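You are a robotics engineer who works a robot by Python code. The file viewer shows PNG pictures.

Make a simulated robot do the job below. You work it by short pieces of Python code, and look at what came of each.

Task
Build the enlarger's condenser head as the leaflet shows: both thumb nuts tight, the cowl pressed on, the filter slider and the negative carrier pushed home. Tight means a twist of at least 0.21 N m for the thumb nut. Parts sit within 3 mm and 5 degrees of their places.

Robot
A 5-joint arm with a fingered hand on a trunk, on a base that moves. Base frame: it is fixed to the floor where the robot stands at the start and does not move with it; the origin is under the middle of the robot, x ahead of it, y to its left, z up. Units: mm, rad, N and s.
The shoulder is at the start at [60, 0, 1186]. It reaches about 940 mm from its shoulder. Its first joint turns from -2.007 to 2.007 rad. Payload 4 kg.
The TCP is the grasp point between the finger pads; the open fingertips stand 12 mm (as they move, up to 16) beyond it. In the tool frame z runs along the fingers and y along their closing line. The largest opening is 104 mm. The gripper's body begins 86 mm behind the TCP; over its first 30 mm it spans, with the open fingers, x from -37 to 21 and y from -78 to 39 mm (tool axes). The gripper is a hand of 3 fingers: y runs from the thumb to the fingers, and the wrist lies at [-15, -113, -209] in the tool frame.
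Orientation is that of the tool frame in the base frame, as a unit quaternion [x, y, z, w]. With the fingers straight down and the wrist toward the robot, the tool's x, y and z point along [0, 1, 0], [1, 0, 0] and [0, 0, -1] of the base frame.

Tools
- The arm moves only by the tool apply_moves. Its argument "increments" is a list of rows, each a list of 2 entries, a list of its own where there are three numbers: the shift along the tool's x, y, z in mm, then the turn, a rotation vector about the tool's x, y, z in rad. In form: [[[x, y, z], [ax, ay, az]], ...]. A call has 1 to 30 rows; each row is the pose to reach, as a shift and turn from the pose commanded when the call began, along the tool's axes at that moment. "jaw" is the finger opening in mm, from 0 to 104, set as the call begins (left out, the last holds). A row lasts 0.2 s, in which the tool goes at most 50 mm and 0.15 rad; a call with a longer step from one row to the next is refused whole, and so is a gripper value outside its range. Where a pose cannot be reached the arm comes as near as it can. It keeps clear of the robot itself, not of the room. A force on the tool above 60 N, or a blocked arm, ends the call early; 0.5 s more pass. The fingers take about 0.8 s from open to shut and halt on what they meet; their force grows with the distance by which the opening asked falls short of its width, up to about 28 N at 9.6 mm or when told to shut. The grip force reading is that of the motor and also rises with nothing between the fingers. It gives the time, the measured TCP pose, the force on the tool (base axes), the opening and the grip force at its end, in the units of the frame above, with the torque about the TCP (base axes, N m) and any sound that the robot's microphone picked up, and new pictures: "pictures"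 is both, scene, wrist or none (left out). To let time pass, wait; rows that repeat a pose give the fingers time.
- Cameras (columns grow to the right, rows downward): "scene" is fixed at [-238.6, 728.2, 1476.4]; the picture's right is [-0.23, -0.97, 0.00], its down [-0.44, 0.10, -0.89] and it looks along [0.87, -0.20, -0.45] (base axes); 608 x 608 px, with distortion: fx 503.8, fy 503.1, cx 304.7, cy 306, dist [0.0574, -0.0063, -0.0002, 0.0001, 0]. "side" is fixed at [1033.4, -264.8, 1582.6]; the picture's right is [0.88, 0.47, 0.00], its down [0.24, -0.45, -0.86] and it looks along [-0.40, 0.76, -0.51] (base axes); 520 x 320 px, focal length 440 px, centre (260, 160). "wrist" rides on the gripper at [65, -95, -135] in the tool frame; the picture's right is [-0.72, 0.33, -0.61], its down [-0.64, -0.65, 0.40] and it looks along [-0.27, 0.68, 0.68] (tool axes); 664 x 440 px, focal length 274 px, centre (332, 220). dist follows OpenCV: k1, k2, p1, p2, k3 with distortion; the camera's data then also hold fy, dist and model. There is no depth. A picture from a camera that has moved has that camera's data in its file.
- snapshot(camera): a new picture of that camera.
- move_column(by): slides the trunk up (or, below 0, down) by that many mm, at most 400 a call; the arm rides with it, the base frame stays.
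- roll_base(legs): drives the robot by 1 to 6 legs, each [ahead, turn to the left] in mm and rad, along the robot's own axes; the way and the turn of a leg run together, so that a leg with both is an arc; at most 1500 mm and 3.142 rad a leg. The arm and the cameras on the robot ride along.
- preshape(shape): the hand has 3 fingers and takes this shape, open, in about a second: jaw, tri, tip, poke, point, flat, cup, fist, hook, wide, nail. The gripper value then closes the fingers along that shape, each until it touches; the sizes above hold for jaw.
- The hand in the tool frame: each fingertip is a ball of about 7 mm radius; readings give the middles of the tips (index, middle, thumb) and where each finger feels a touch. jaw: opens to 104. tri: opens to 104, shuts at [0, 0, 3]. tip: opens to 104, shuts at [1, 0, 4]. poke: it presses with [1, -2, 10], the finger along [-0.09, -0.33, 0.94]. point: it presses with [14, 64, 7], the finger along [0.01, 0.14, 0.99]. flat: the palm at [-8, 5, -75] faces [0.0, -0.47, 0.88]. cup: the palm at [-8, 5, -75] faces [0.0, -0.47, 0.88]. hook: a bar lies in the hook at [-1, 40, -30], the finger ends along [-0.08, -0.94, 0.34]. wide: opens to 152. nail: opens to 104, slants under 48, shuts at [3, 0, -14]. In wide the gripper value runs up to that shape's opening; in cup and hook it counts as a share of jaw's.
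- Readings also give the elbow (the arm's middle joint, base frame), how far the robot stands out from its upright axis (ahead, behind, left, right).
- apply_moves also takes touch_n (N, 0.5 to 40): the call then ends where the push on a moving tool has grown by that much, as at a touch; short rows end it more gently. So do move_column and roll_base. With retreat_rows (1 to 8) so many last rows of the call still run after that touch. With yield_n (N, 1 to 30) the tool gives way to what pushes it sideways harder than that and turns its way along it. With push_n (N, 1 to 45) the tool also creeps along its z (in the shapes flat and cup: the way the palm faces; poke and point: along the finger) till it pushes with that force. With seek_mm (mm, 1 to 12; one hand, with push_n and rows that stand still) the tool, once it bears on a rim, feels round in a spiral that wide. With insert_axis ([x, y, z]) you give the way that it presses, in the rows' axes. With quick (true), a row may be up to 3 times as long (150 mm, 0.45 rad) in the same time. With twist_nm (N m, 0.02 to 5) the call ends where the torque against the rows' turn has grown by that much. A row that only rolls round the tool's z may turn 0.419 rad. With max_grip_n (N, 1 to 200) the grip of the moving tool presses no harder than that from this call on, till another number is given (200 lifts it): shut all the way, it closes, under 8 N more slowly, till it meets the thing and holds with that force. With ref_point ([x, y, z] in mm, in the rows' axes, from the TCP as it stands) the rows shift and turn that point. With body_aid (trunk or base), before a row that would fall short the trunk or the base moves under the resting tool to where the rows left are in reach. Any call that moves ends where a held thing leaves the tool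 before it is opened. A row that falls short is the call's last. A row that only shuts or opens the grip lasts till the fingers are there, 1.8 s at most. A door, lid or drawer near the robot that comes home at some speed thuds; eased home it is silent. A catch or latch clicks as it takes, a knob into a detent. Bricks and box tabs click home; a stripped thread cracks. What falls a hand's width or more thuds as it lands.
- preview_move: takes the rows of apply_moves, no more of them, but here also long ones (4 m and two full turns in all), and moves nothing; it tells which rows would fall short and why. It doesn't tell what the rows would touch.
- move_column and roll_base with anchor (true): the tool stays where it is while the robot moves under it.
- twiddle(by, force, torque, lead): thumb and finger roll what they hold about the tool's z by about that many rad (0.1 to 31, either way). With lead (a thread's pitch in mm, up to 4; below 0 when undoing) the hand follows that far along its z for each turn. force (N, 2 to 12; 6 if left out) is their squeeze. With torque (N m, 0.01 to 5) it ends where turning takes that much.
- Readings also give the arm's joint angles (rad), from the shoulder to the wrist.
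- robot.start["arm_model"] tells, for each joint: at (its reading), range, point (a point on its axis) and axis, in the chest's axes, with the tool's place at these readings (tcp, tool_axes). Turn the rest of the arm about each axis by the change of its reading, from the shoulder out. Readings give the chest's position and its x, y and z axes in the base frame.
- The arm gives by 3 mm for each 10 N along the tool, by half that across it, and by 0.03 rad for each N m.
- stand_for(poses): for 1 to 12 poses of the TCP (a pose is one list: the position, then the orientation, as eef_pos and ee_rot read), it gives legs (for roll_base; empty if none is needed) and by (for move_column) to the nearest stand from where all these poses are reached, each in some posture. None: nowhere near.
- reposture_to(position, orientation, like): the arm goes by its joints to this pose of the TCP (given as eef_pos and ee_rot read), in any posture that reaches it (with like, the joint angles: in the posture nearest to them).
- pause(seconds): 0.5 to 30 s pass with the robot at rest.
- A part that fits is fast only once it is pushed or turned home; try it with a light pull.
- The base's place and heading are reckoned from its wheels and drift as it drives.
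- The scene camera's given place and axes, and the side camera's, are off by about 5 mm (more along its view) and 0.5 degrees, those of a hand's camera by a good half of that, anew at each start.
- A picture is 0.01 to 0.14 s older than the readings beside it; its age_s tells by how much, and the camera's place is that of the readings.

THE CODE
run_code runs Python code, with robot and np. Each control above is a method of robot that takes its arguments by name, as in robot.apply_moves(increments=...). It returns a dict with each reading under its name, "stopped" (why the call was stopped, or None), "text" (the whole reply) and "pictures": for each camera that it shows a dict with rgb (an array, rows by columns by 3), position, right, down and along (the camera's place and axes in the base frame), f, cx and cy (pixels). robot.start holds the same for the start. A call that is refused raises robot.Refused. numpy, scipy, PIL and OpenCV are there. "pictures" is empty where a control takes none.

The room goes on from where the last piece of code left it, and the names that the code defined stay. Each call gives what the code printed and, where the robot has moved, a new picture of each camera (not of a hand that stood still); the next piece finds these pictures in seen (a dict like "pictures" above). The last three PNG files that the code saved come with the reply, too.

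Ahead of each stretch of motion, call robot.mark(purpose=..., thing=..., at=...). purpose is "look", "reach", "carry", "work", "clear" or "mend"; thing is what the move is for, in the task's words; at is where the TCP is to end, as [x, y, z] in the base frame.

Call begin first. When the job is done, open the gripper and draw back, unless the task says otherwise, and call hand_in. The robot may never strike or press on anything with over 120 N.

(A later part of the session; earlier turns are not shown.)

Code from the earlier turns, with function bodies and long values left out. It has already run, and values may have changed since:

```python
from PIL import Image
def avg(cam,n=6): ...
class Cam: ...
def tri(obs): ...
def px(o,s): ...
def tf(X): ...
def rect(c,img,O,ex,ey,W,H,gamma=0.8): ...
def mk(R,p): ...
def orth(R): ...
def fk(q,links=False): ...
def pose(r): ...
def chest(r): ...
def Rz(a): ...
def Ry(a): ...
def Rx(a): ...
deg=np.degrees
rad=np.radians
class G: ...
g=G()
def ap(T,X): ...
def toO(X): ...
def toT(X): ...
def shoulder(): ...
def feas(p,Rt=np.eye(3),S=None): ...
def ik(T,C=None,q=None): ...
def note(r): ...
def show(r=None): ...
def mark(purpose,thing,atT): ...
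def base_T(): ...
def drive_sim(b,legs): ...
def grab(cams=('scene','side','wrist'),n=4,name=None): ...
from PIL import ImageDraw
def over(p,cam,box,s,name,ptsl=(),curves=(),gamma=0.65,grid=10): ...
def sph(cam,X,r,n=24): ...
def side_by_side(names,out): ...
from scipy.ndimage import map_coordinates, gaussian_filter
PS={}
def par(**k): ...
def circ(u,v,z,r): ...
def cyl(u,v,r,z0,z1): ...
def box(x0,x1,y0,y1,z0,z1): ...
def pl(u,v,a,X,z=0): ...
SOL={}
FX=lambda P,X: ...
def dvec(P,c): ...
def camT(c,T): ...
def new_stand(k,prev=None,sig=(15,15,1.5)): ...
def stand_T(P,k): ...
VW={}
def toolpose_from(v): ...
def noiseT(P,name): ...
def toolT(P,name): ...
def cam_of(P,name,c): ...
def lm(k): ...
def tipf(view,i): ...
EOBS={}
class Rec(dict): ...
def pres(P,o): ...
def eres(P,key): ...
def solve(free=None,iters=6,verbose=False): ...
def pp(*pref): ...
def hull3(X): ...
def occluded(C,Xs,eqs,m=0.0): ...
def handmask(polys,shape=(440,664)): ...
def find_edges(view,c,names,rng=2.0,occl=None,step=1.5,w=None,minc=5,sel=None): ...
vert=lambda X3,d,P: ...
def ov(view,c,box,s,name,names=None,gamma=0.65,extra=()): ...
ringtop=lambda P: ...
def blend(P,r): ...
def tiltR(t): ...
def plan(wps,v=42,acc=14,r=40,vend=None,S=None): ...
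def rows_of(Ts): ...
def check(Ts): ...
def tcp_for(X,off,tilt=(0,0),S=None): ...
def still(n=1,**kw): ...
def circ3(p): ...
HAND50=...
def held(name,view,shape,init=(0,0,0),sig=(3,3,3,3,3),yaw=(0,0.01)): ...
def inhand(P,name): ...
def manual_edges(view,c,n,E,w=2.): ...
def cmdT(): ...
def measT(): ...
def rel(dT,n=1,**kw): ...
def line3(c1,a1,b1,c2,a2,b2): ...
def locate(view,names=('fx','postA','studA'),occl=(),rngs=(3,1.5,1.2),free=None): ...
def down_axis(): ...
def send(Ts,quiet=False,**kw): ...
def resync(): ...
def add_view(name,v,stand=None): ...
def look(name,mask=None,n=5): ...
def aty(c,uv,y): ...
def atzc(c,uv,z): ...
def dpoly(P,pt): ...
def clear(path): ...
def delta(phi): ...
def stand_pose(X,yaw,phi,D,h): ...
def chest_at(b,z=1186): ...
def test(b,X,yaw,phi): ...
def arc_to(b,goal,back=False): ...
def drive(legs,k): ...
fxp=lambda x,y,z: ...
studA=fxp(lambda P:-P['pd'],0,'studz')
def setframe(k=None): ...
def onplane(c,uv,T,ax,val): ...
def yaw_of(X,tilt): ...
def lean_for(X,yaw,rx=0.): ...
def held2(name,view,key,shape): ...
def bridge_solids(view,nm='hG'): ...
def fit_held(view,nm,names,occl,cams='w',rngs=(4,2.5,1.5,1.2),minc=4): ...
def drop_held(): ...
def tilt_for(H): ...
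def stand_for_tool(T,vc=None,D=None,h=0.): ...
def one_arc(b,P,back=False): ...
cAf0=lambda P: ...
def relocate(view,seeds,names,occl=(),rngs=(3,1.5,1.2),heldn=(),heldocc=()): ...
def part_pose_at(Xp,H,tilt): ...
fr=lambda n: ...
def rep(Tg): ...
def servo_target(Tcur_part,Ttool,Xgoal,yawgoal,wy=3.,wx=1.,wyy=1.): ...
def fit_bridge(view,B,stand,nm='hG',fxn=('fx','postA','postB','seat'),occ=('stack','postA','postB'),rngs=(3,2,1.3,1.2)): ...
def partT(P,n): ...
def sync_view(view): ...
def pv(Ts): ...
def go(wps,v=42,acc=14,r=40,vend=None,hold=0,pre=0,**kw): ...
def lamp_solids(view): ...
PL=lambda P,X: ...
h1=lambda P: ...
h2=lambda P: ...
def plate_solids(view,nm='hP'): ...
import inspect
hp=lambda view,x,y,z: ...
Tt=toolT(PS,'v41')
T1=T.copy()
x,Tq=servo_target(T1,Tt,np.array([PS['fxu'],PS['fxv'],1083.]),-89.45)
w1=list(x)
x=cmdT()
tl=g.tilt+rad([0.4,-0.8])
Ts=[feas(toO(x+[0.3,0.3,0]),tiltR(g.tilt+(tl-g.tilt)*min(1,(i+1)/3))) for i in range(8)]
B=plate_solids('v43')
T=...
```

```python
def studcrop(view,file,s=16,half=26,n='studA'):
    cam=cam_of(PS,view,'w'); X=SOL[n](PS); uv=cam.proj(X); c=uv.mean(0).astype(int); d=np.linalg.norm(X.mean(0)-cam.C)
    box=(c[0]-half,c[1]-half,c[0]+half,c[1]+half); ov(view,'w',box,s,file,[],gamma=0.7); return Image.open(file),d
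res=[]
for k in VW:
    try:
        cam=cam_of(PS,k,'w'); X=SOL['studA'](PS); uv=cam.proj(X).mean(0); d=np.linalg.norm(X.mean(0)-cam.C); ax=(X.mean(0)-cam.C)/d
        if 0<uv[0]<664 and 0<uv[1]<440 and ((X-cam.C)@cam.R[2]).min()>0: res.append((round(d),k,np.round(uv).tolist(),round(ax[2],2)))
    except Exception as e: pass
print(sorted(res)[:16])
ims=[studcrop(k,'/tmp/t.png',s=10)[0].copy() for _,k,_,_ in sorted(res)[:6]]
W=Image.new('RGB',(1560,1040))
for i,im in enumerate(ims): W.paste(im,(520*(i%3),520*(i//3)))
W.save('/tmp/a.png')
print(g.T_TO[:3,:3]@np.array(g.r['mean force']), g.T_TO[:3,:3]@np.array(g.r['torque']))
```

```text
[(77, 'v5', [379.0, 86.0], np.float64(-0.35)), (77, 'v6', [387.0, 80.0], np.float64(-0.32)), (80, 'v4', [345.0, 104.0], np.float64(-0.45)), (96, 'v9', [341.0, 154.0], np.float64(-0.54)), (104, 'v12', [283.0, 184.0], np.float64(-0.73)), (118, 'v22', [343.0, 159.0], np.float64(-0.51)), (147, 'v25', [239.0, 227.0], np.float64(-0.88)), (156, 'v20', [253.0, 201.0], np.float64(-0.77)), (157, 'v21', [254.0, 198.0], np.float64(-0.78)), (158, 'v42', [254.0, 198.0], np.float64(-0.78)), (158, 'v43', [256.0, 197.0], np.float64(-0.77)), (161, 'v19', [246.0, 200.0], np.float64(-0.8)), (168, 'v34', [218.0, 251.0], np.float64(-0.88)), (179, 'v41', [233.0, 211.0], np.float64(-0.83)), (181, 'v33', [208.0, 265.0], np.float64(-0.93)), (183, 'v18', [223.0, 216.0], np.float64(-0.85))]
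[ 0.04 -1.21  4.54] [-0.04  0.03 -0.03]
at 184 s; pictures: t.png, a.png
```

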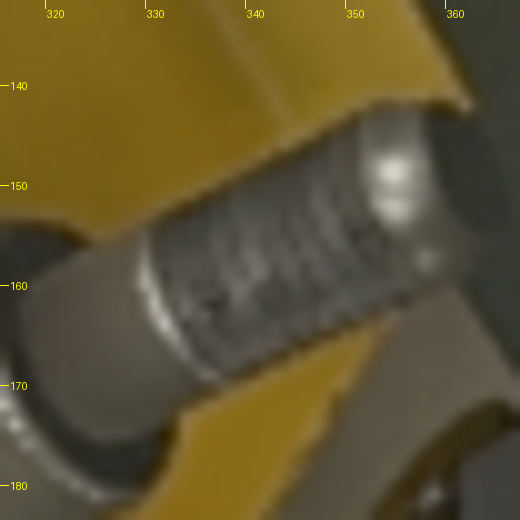

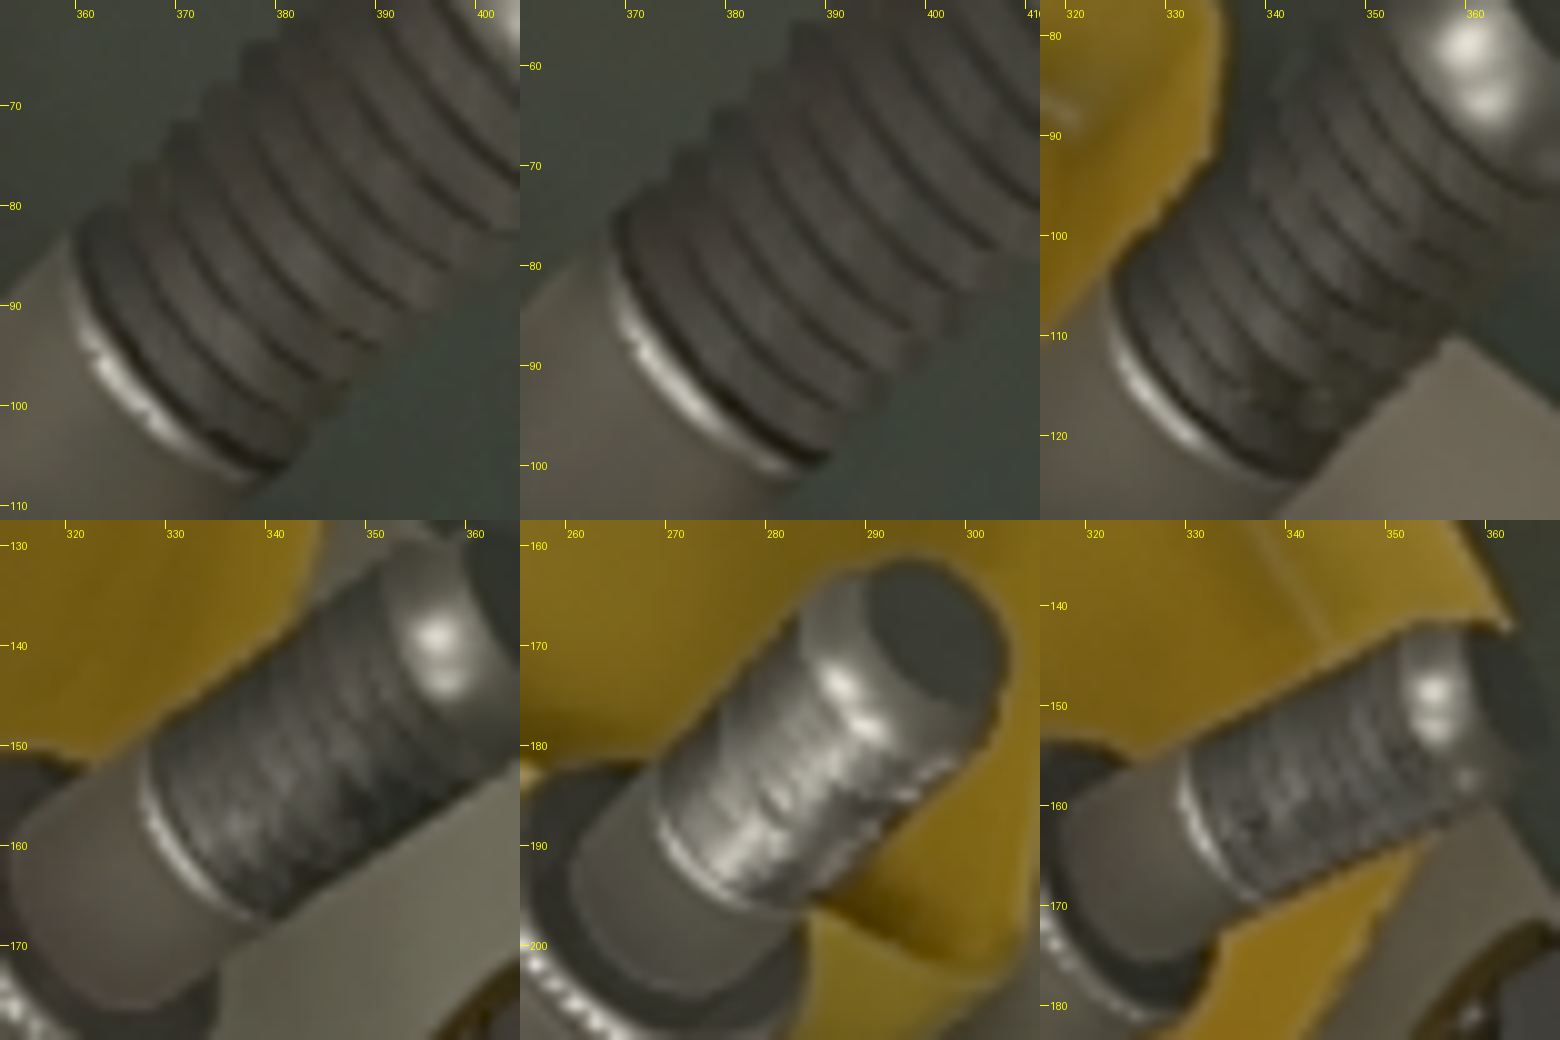

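```python
x=cmdT(); tl0=g.tilt.copy(); tl=rad(np.array([-0.6,-7.1]))
D=[(0,0.6),(0,1.2),(0.8,1.0),(0.9,0),(0,-0.7),(-0.9,-0.2),(-0.8,0.8),(0,0.4),(0,0.4),(0,0.4)]
Ts=[feas(toO(x+[d[0],d[1],0]),tiltR(tl0+(tl-tl0)*min(1,(i+1)/2))) for i,d in enumerate(D)]
r=send(Ts,push_n=6,insert_axis=down_axis()); g.tilt=tl
v=look('v44',HAND50); drop_held(); B=plate_solids('v44')
ov('v44','w',(150,120,420,400),3.6,'/tmp/a.png',['studA','studB','fx']+B)
ov('v44','d',(330,160,470,270),8,'/tmp/b.png',[])
ov('v44','s',(275,200,345,270),14,'/tmp/c.png',[])
```

```text
t 186.5 TCP(T) [ 583.47  877.86 1065.8 ] yaw 90.1 z [0.12, 0.008, -0.993] F [-1.5, -0.5, 5.1] M [-0.01, -0.02, -0.03] w 48.2 gf 21.8 stop None
    mean force : [-1.78, -0.92, 4.53]
    touch : [[6.9, 29.0, 4.1], [-11.3, 28.9, 3.9], [0.7, -29.0, 4.0]]
    joints allow a turn about the tool's z of : [0.0, 0.0]
    err [ 1.77 -0.76  4.51] [0.0028, 0.0041, 0.003] rows 10
at 187 s; pictures: scene, wrist, side, a.png, b.png, c.png
```

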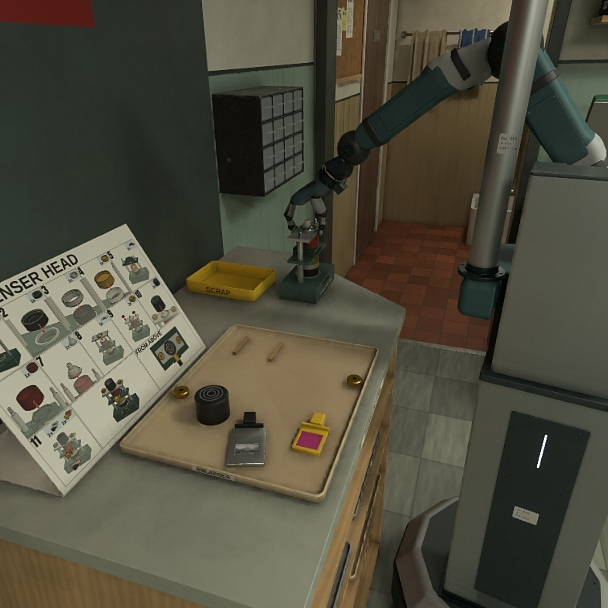

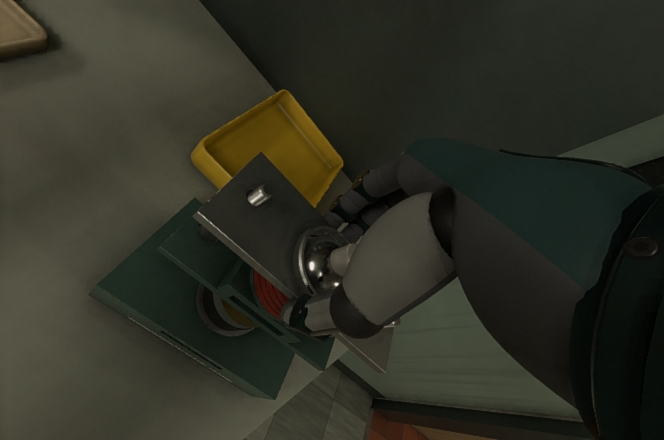

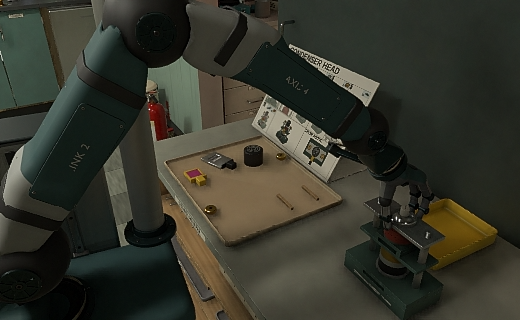

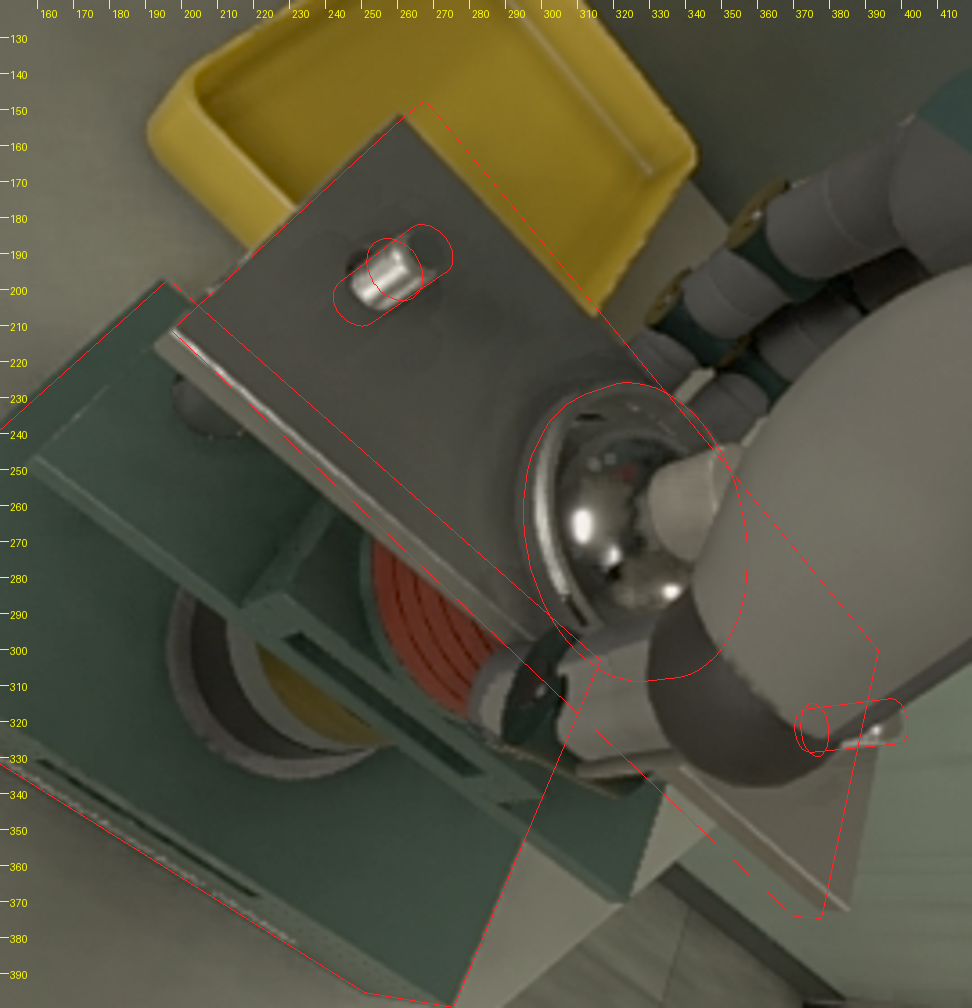

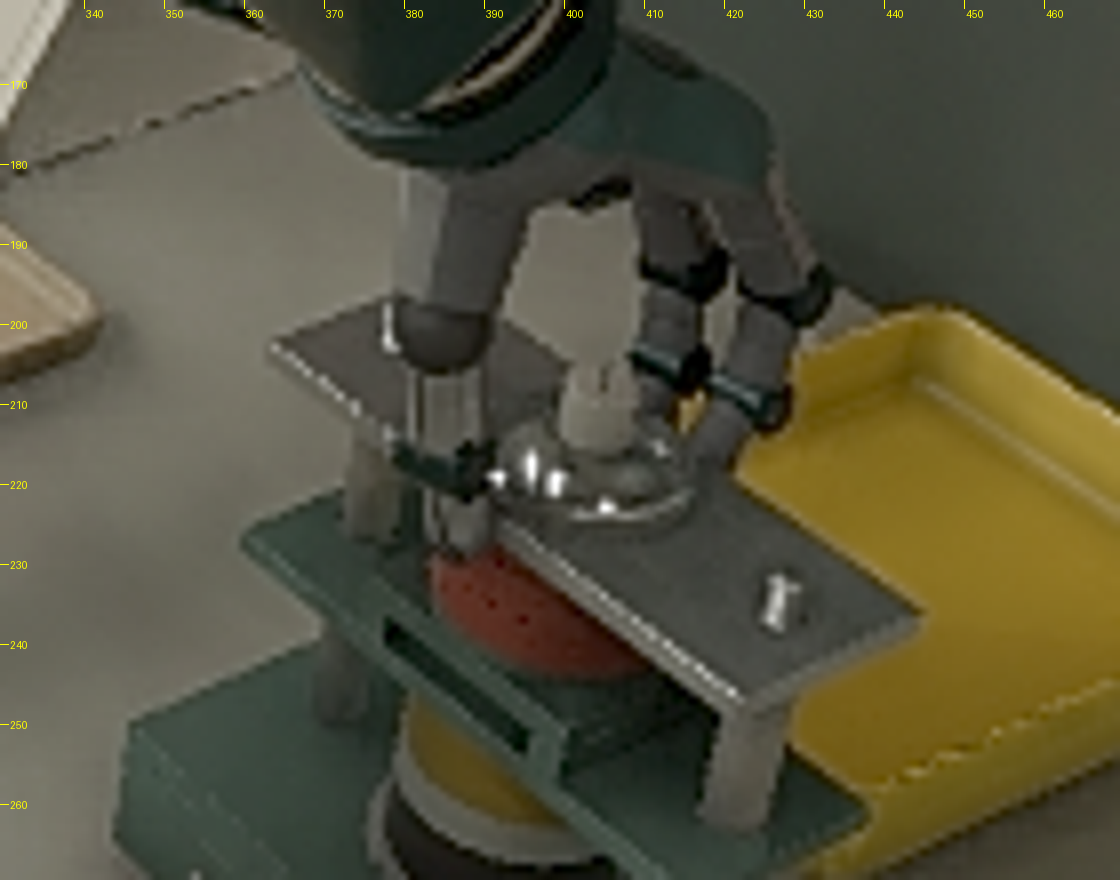

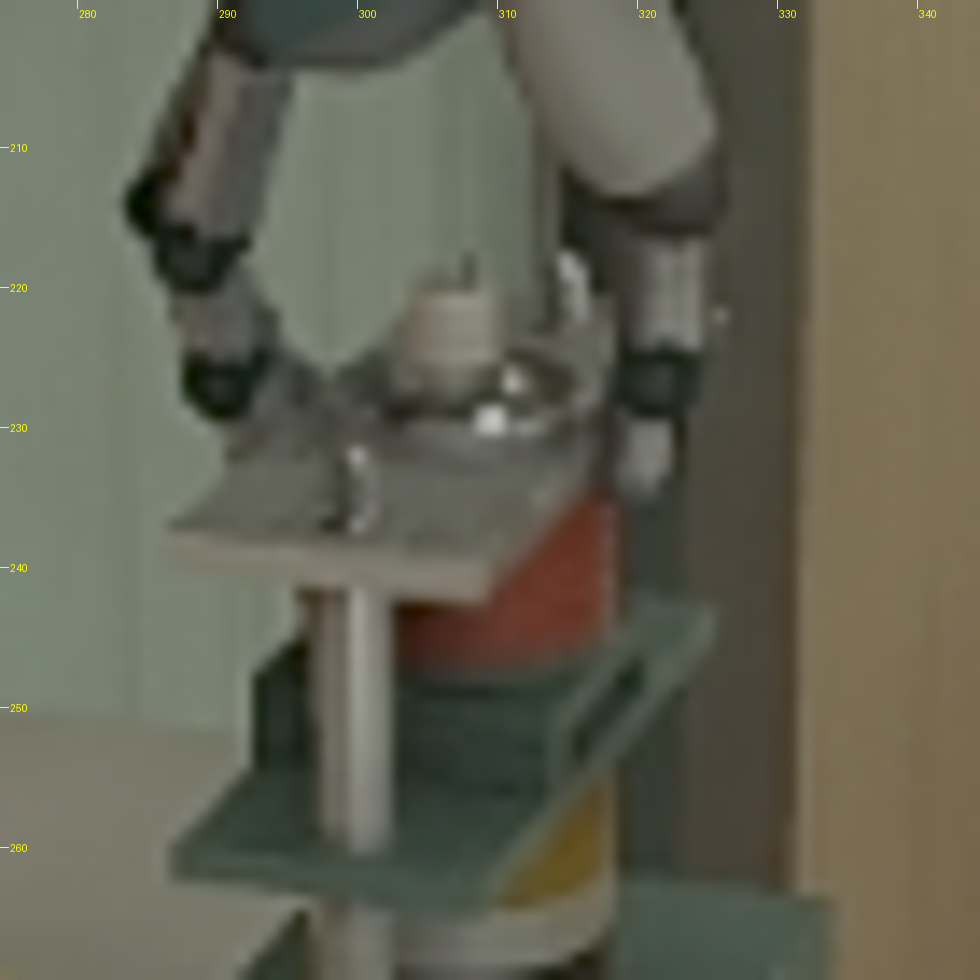

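```python
PS['hPrx']=0.3; PS['hPrz']=-0.3
T=fit_bridge('v44',B,6,nm='hP',fxn=('fx','Gwing'),occ=('stack','postA','postB','Gwing','Gblock','R','studA','studB'),rngs=(3,2,1.5,1.2))
Tplate=T.copy()
# pitch
cam=cam_of(PS,'v5','w'); c=studA(PS); dirc=cam.C-c; dirc[2]=0; dirc/=np.linalg.norm(dirc)
for vw in ('v5','v6'):
    cam=cam_of(PS,vw,'w'); img=VW[vw]['v']['wrist']['rgb'].astype(float).mean(2); zs=np.arange(1058,1081,0.05); prof=0
    for a in np.linspace(-0.3,0.3,7):
        d=Rz(a)@dirc; X=np.array([[c[0]+4*d[0],c[1]+4*d[1],z] for z in zs]); uv=cam.proj(X)-0.5; prof=prof+map_coordinates(img,[uv[:,1],uv[:,0]],order=3)/7
    from scipy.signal import find_peaks
    pk,_=find_peaks(-prof,prominence=1.5); print(vw,np.round(zs[pk],2),np.round(np.diff(zs[pk]),2))
for n in('nut1','nut2'):
  res=[]
  for k in VW:
    try:
        cam=cam_of(PS,k,'w'); X=SOL[n](PS); uv=cam.proj(X).mean(0); d=np.linalg.norm(X.mean(0)-cam.C); ax=(X.mean(0)-cam.C)/d
        if 0<uv[0]<664 and 0<uv[1]<440 and ((X-cam.C)@cam.R[2]).min()>0: res.append((round(d),k,np.round(uv).tolist(),round(float(ax[2]),2)))
    except Exception as e: pass
  print(n,sorted(res)[:8])
  ims=[studcrop(k,'/tmp/t.png',s=6,half=43,n=n)[0].copy() for _,k,_,_ in sorted(res)[:6]]
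  W=Image.new('RGB',(1560,1040))
  for i,im in enumerate(ims): W.paste(im,(520*(i%3),520*(i//3)))
  W.save(f'/tmp/{n}.png')
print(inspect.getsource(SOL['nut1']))
```

```text
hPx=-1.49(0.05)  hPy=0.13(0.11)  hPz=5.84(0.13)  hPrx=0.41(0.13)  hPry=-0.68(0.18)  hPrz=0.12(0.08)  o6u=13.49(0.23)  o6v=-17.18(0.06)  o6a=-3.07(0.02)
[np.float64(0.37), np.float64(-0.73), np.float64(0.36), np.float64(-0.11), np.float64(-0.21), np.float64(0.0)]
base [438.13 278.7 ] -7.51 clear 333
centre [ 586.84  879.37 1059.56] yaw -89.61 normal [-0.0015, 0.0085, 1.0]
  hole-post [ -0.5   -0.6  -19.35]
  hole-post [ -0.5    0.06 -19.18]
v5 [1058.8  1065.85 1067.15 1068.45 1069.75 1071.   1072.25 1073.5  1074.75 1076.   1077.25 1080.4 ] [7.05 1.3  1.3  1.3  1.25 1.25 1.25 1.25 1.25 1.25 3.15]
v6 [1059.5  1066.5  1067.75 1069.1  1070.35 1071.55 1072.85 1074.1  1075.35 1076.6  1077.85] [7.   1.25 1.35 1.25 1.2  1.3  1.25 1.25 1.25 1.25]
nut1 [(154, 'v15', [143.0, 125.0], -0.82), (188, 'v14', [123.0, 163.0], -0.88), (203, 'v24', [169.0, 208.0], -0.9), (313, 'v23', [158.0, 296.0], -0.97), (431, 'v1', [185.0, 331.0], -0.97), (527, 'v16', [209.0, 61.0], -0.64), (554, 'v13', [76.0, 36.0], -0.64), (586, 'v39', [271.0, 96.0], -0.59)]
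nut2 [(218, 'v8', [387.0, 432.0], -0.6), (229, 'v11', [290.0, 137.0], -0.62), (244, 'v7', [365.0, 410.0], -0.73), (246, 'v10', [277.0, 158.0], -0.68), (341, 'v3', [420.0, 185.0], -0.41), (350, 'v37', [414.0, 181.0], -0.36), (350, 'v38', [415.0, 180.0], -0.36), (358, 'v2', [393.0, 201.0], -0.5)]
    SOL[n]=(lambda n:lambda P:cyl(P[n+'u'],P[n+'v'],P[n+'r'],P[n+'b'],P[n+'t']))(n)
at 187 s; pictures: nut1.png, t.png, nut2.png
```

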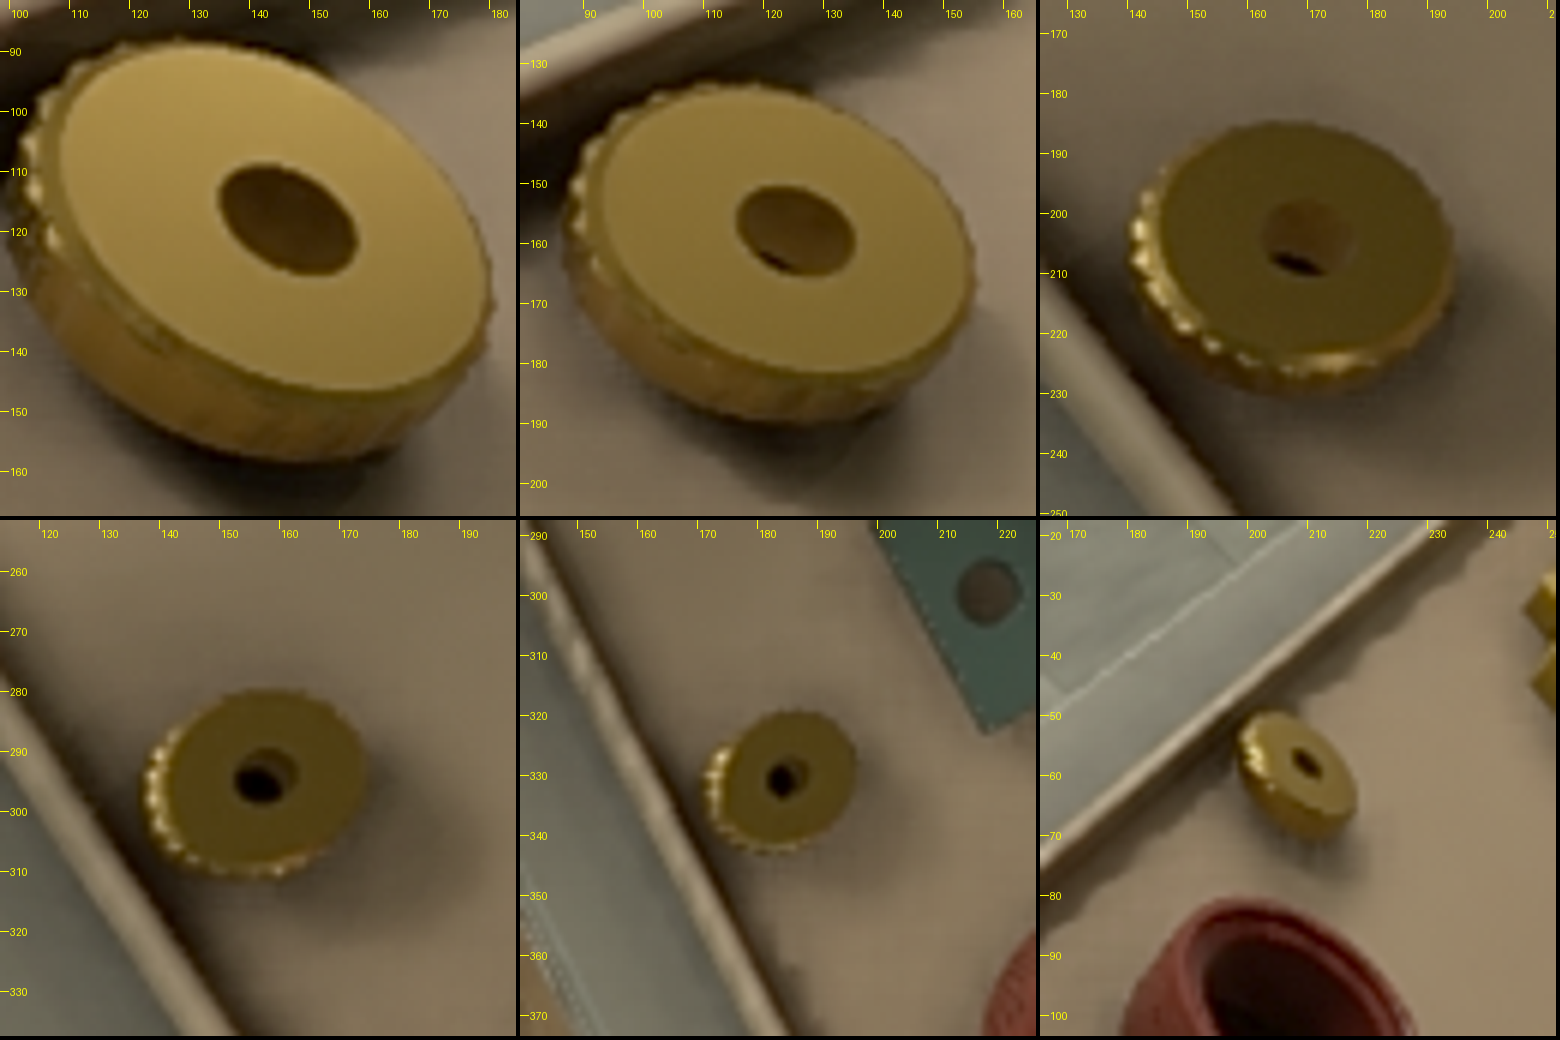

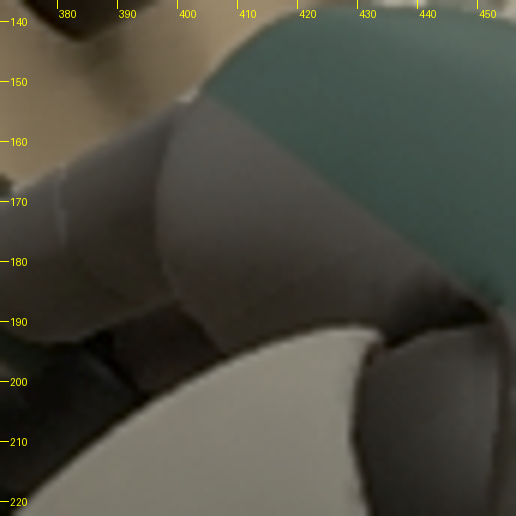

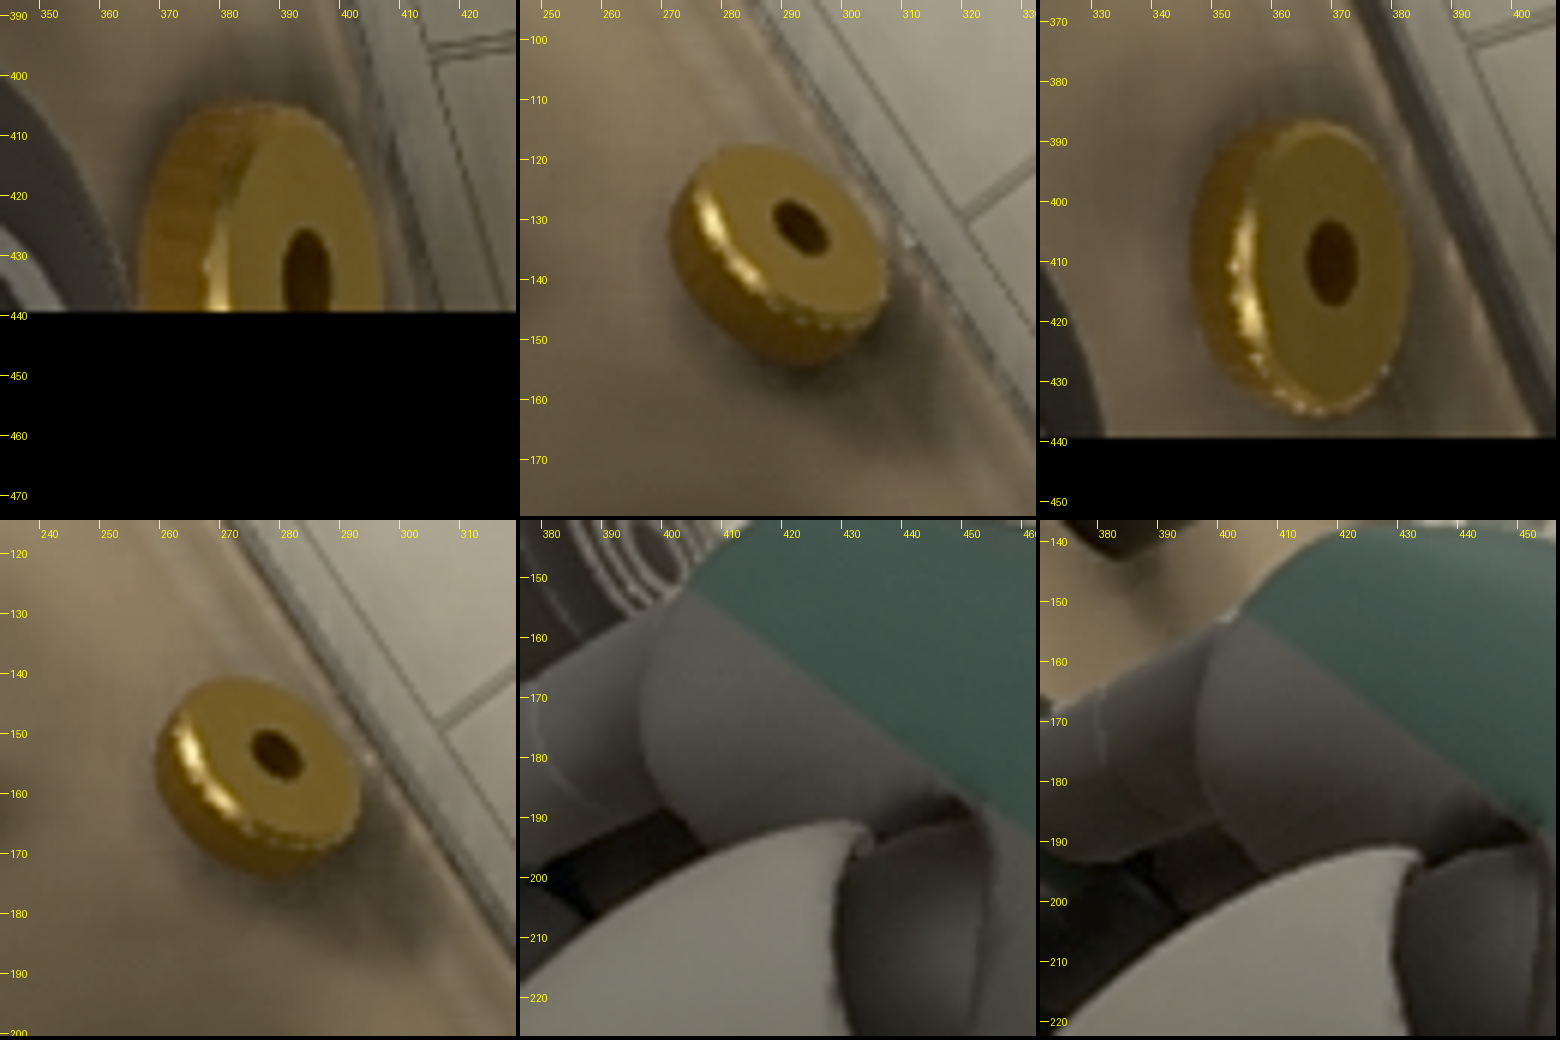

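```python
import matplotlib
def rimprof(view,us,v0,v1,z=915.):
    cam=cam_of(PS,view,'w'); img=VW[view]['v']['wrist']['rgb'].astype(float); vs=np.arange(v0,v1,0.25); rows=[]
    for u in us:
        uv=cam.proj(np.array([[u,v,z] for v in vs]))-0.5
        rows.append(np.stack([map_coordinates(img[...,c],[uv[:,1],uv[:,0]],order=1) for c in range(3)],-1))
    return np.array(rows),cam.C
def strip(views,u0,u1,v0,v1,file,z=915.):
    ims=[]
    for vw in views:
        a,C=rimprof(vw,np.arange(u0,u1,0.25),v0,v1,z); im=Image.fromarray((255*(np.clip(a,0,255)/255)**0.6).astype(np.uint8)); im=im.resize((im.width*2,im.height*2)); d=ImageDraw.Draw(im)
        for v in range(int(v0),int(v1),5): d.line([((v-v0)*8,0),((v-v0)*8,8)],fill=(255,255,0)); d.text(((v-v0)*8+2,8),str(v),fill=(255,255,0))
        d.text((4,24),f'{vw} C={np.round(C).tolist()}',fill=(0,255,255)); ims.append(im)
    W=Image.new('RGB',(ims[0].width*3+10,(ims[0].height+5)*((len(ims)+2)//3)))
    for i,im in enumerate(ims): W.paste(im,((im.width+5)*(i%3),(im.height+5)*(i//3)))
    W.save(file)
strip(['v15','v14','v24','v23','v1','v16'],170,225,615,680,'/tmp/a.png')
strip(['v7','v10','v11','v8','v1','v35'],30,85,930,995,'/tmp/b.png')
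```

```text
Traceback (most recent call last):
  File "code93", line 1, in <module>
    import matplotlib
ModuleNotFoundError: No module named 'matplotlib'
at 187 s; pictures: none, as the robot has not moved
```

```python
def rimprof(view,us,v0,v1,z=915.):
    cam=cam_of(PS,view,'w'); img=VW[view]['v']['wrist']['rgb'].astype(float); vs=np.arange(v0,v1,0.25); rows=[]
    for u in us:
        uv=cam.proj(np.array([[u,v,z] for v in vs]))-0.5
        rows.append(np.stack([map_coordinates(img[...,c],[uv[:,1],uv[:,0]],order=1) for c in range(3)],-1))
    return np.array(rows),cam.C
def strip(views,u0,u1,v0,v1,file,z=915.):
    ims=[]
    for vw in views:
        a,C=rimprof(vw,np.arange(u0,u1,0.25),v0,v1,z); im=Image.fromarray((255*(np.clip(a,0,255)/255)**0.6).astype(np.uint8)); im=im.resize((im.width*2,im.height*2)); d=ImageDraw.Draw(im)
        for v in range(int(v0),int(v1),5): d.line([((v-v0)*8,0),((v-v0)*8,8)],fill=(255,255,0)); d.text(((v-v0)*8+2,8),str(v),fill=(255,255,0))
        d.text((4,24),f'{vw} C={np.round(C).tolist()}',fill=(0,255,255)); ims.append(im)
    W=Image.new('RGB',(ims[0].width*3+10,(ims[0].height+5)*((len(ims)+2)//3)))
    for i,im in enumerate(ims): W.paste(im,((im.width+5)*(i%3),(im.height+5)*(i//3)))
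    W.save(file)
strip(['v15','v14','v24','v23','v1','v16'],170,225,615,680,'/tmp/a.png')
strip(['v7','v10','v11','v8','v1','v35'],30,85,930,995,'/tmp/b.png')
```

```text
at 187 s; pictures: a.png, b.png
```

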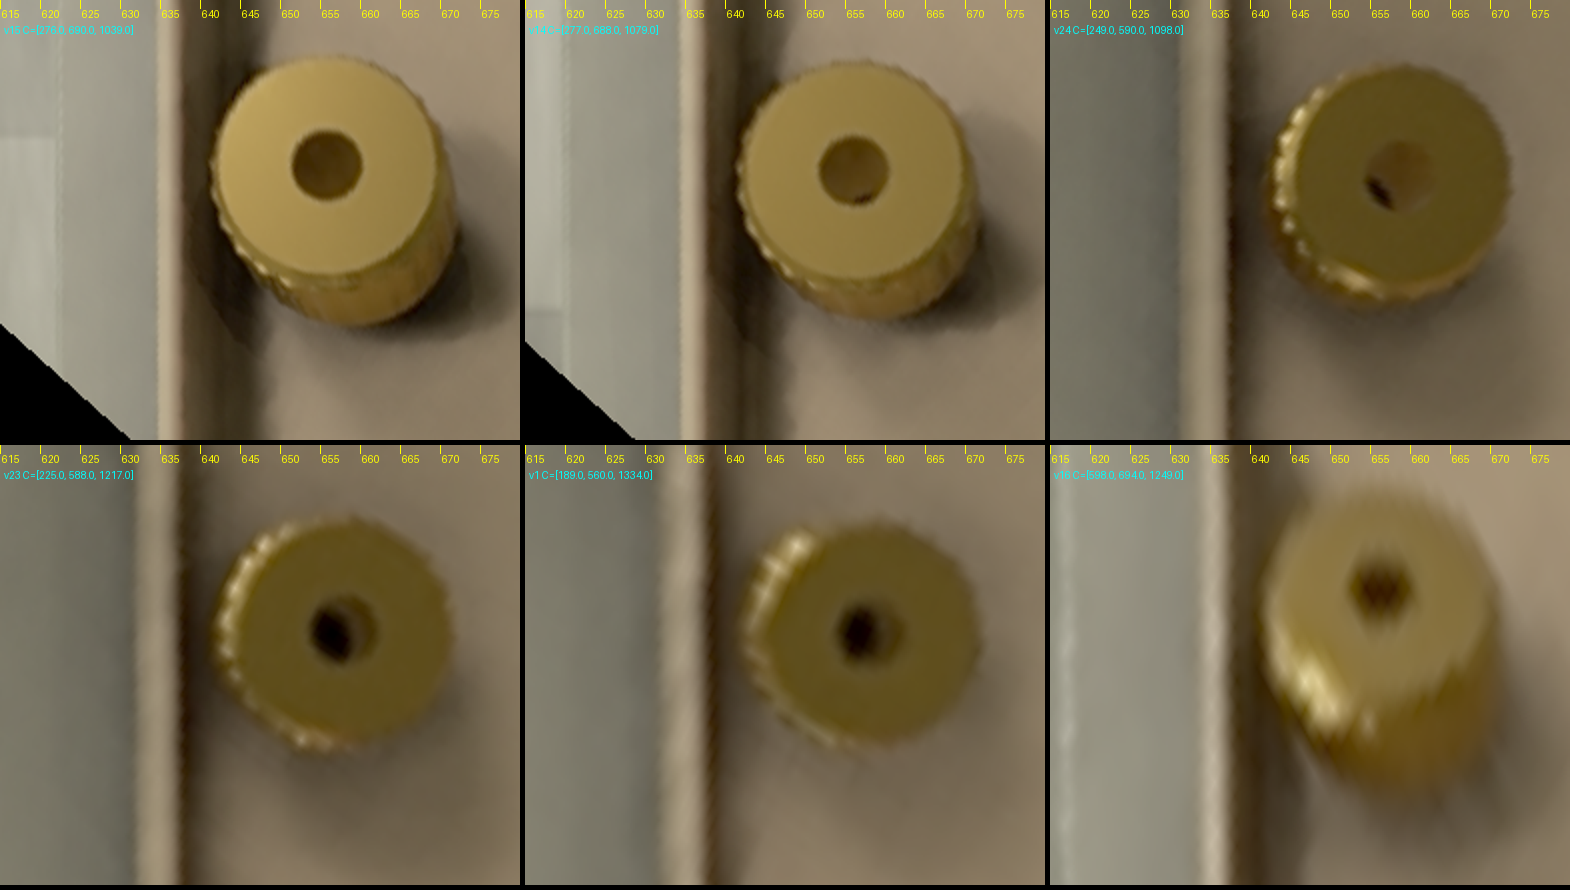

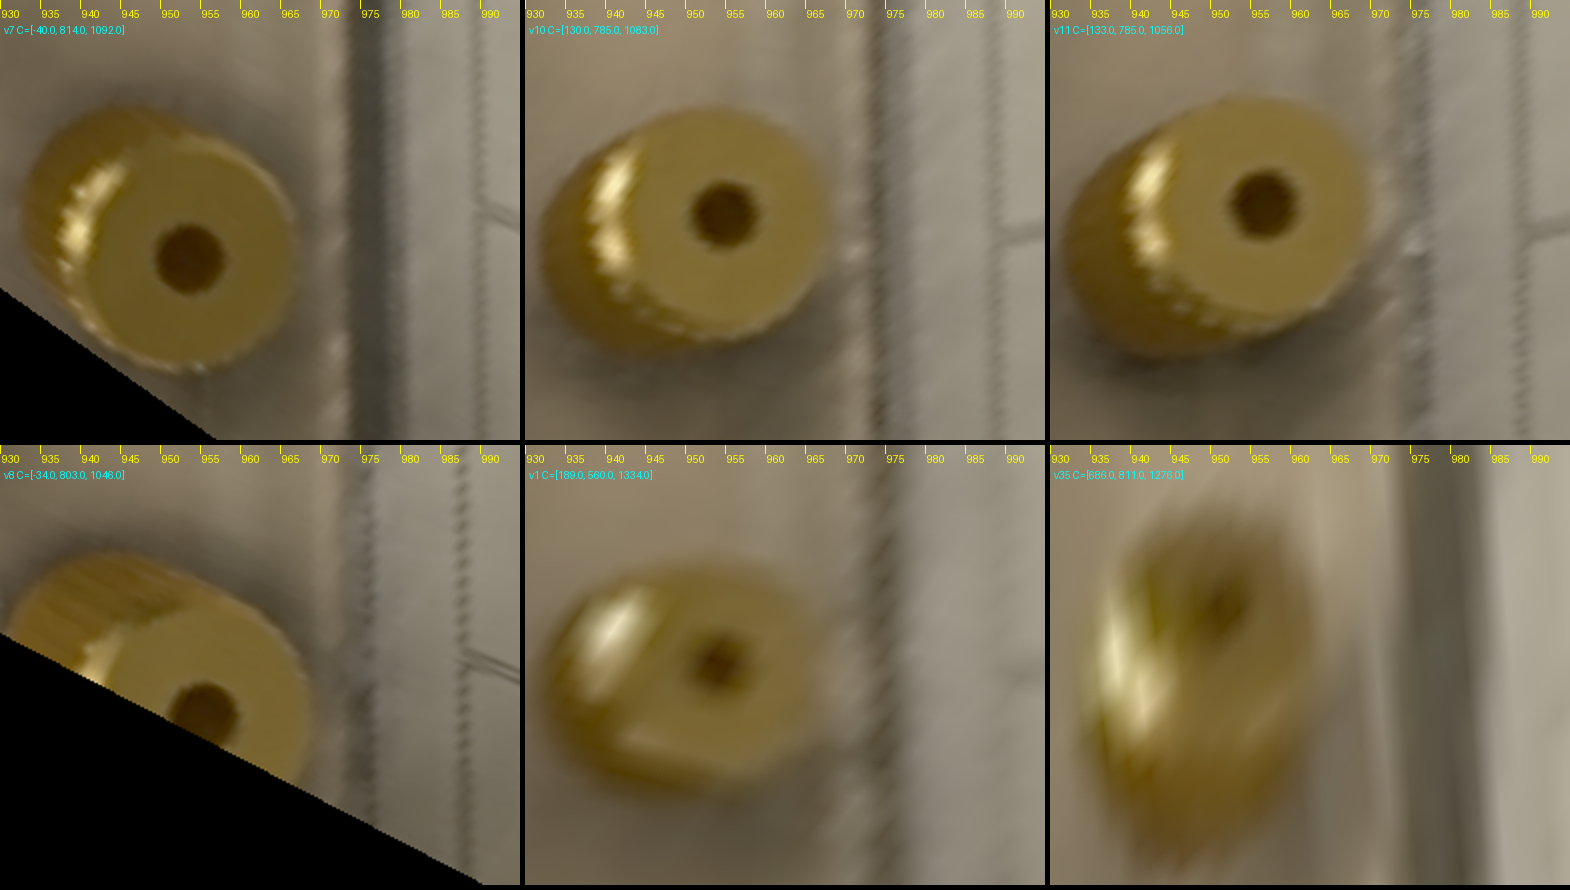

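```python
par(Pu=(Tplate[0,3],1),Pv=(Tplate[1,3],1),Pz=(Tplate[2,3],1),Pa=(-89.61,1),Prx=(0,0.5),Pry=(0,0.5))
SOL['Pwing']=lambda P:ap(partT(P,'P'),box(-29,29,-75,75,0,6.3))
SOL['Pcollar']=lambda P:ap(partT(P,'P'),cyl(0,0,24,6.3,12))
drop_held(); resync()
b=base_T(); legs=[[62.,float(rad(17))],[0.,float(rad(39.5))]]; path=drive_sim(b,legs); print(path[-1][:2],deg(path[-1][2]),clear(path))
legs1=[[42.,float(rad(56.5))]]; path=drive_sim(b,legs1); print(path[-1][:2],deg(path[-1][2]),clear(path))
for bb in (drive_sim(b,legs)[-1],drive_sim(b,legs1)[-1]):
    S=bb[:2]+60*np.array([np.cos(bb[2]),np.sin(bb[2])])
    for n,X in dict(nut1=(193.5,657.4),nut2=(59.5,949.4),cowl=(31,870),A=(527,880),B=(648,880),car=(30,803),fil=(60,688)).items():
        d=np.array(X)-S; print(n,round(np.hypot(*d)),round(deg(np.arctan2(d[1],d[0])),1),end=' | ')
    print()
```

```text
[499.9  279.76] 48.98653219209266 332.09851973897844
[475.84 292.97] 48.98653219209265 318.82670287400344
nut1 480 136.1 | nut2 787 127.5 | cowl 745 133.0 | A 555 91.3 | B 566 78.9 | car 698 136.8 | fil 601 142.9 | 
nut1 453 135.2 | nut2 762 126.7 | cowl 719 132.3 | A 542 88.8 | B 558 76.2 | car 672 136.2 | fil 574 142.5 |
at 187 s; pictures: none, as the robot has not moved
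```

```python
p=cmdT(); mark('clear','top plate',[566,735,1050])
go([[p[0],p[1],1130,*g.tilt],[574,775,1128,0,0],[566,735,1050,0,0]],r=28,pre=2,jaw=72,max_grip_n=200)
mark('reach','thumb nut',[193.5,657.4,919])
note(robot.preshape(shape='tip')); print(g.r['text'])
r=drive(legs1,7)
v=look('v45',None)
ov('v45','w',(0,0,664,440),2.0,'/tmp/a.png',['nut1','nut2','cowl','fiwin'])
ov('v45','d',(130,60,470,320),3.4,'/tmp/b.png',['nut1','Pwing'])
```

```text
t 189.2 TCP(T) [ 566.11  736.7  1048.6 ] yaw 79.4 z [-0.002, -0.0, -1.0] F [-1.0, 0.0, 0.7] M [0.03, 0.04, -0.03] w 73.1 gf 0.0 stop None
    joints allow a turn about the tool's z of : [0.0, 0.0]
    err [0.19 1.69 1.4 ] [0.0007, 0.0019, 0.0072] rows 11
time_s: 190.1
eef_pos: [850.3, 365.5, 1048.5]
ee_rot: [0.336, 0.942, 0.001, -0.001]
ft_force: [0.0, 0.0, 0.2]
torque: [0.01, 0.03, 0.03]
gripper_width: 99.9
grip_force: 0.1
shape: tip
fingertips: [[-0.2, 59.1, 1.3], [-9.1, -3.5, -43.0], [0.2, -59.5, 0.9]]
joint angles: [-1.524, 0.206, 0.0, 2.257, 0.0, 0.035, 0.007]
elbow: [631.1, 73.6, 1512.9]
trunk travel left (down, up): [-699.0, 291.0]
robot x, y, heading: [518.7, 28.9, -0.634]
stands out: [286.0, 286.0, 540.0, 326.0]
chest position: [517.3, 26.6, 1185.7]
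chest axes: [[0.8049, -0.5934, 0.0], [0.5934, 0.8049, -0.0002], [0.0001, 0.0002, 1.0]]
t 192.9 TCP(T) [ 172.16  658.12 1049.1 ] yaw 135.0 z [0.002, 0.001, -1.0] F [0.2, -0.5, -1.3] M [0.01, 0.01, -0.04] w 98.8 gf 0.1 stop None
base [474.68 290.29] 47.63386748636354 [286.0, 286.0, 539.0, 326.0]
at 193 s; pictures: scene, wrist, side, a.png, b.png
```

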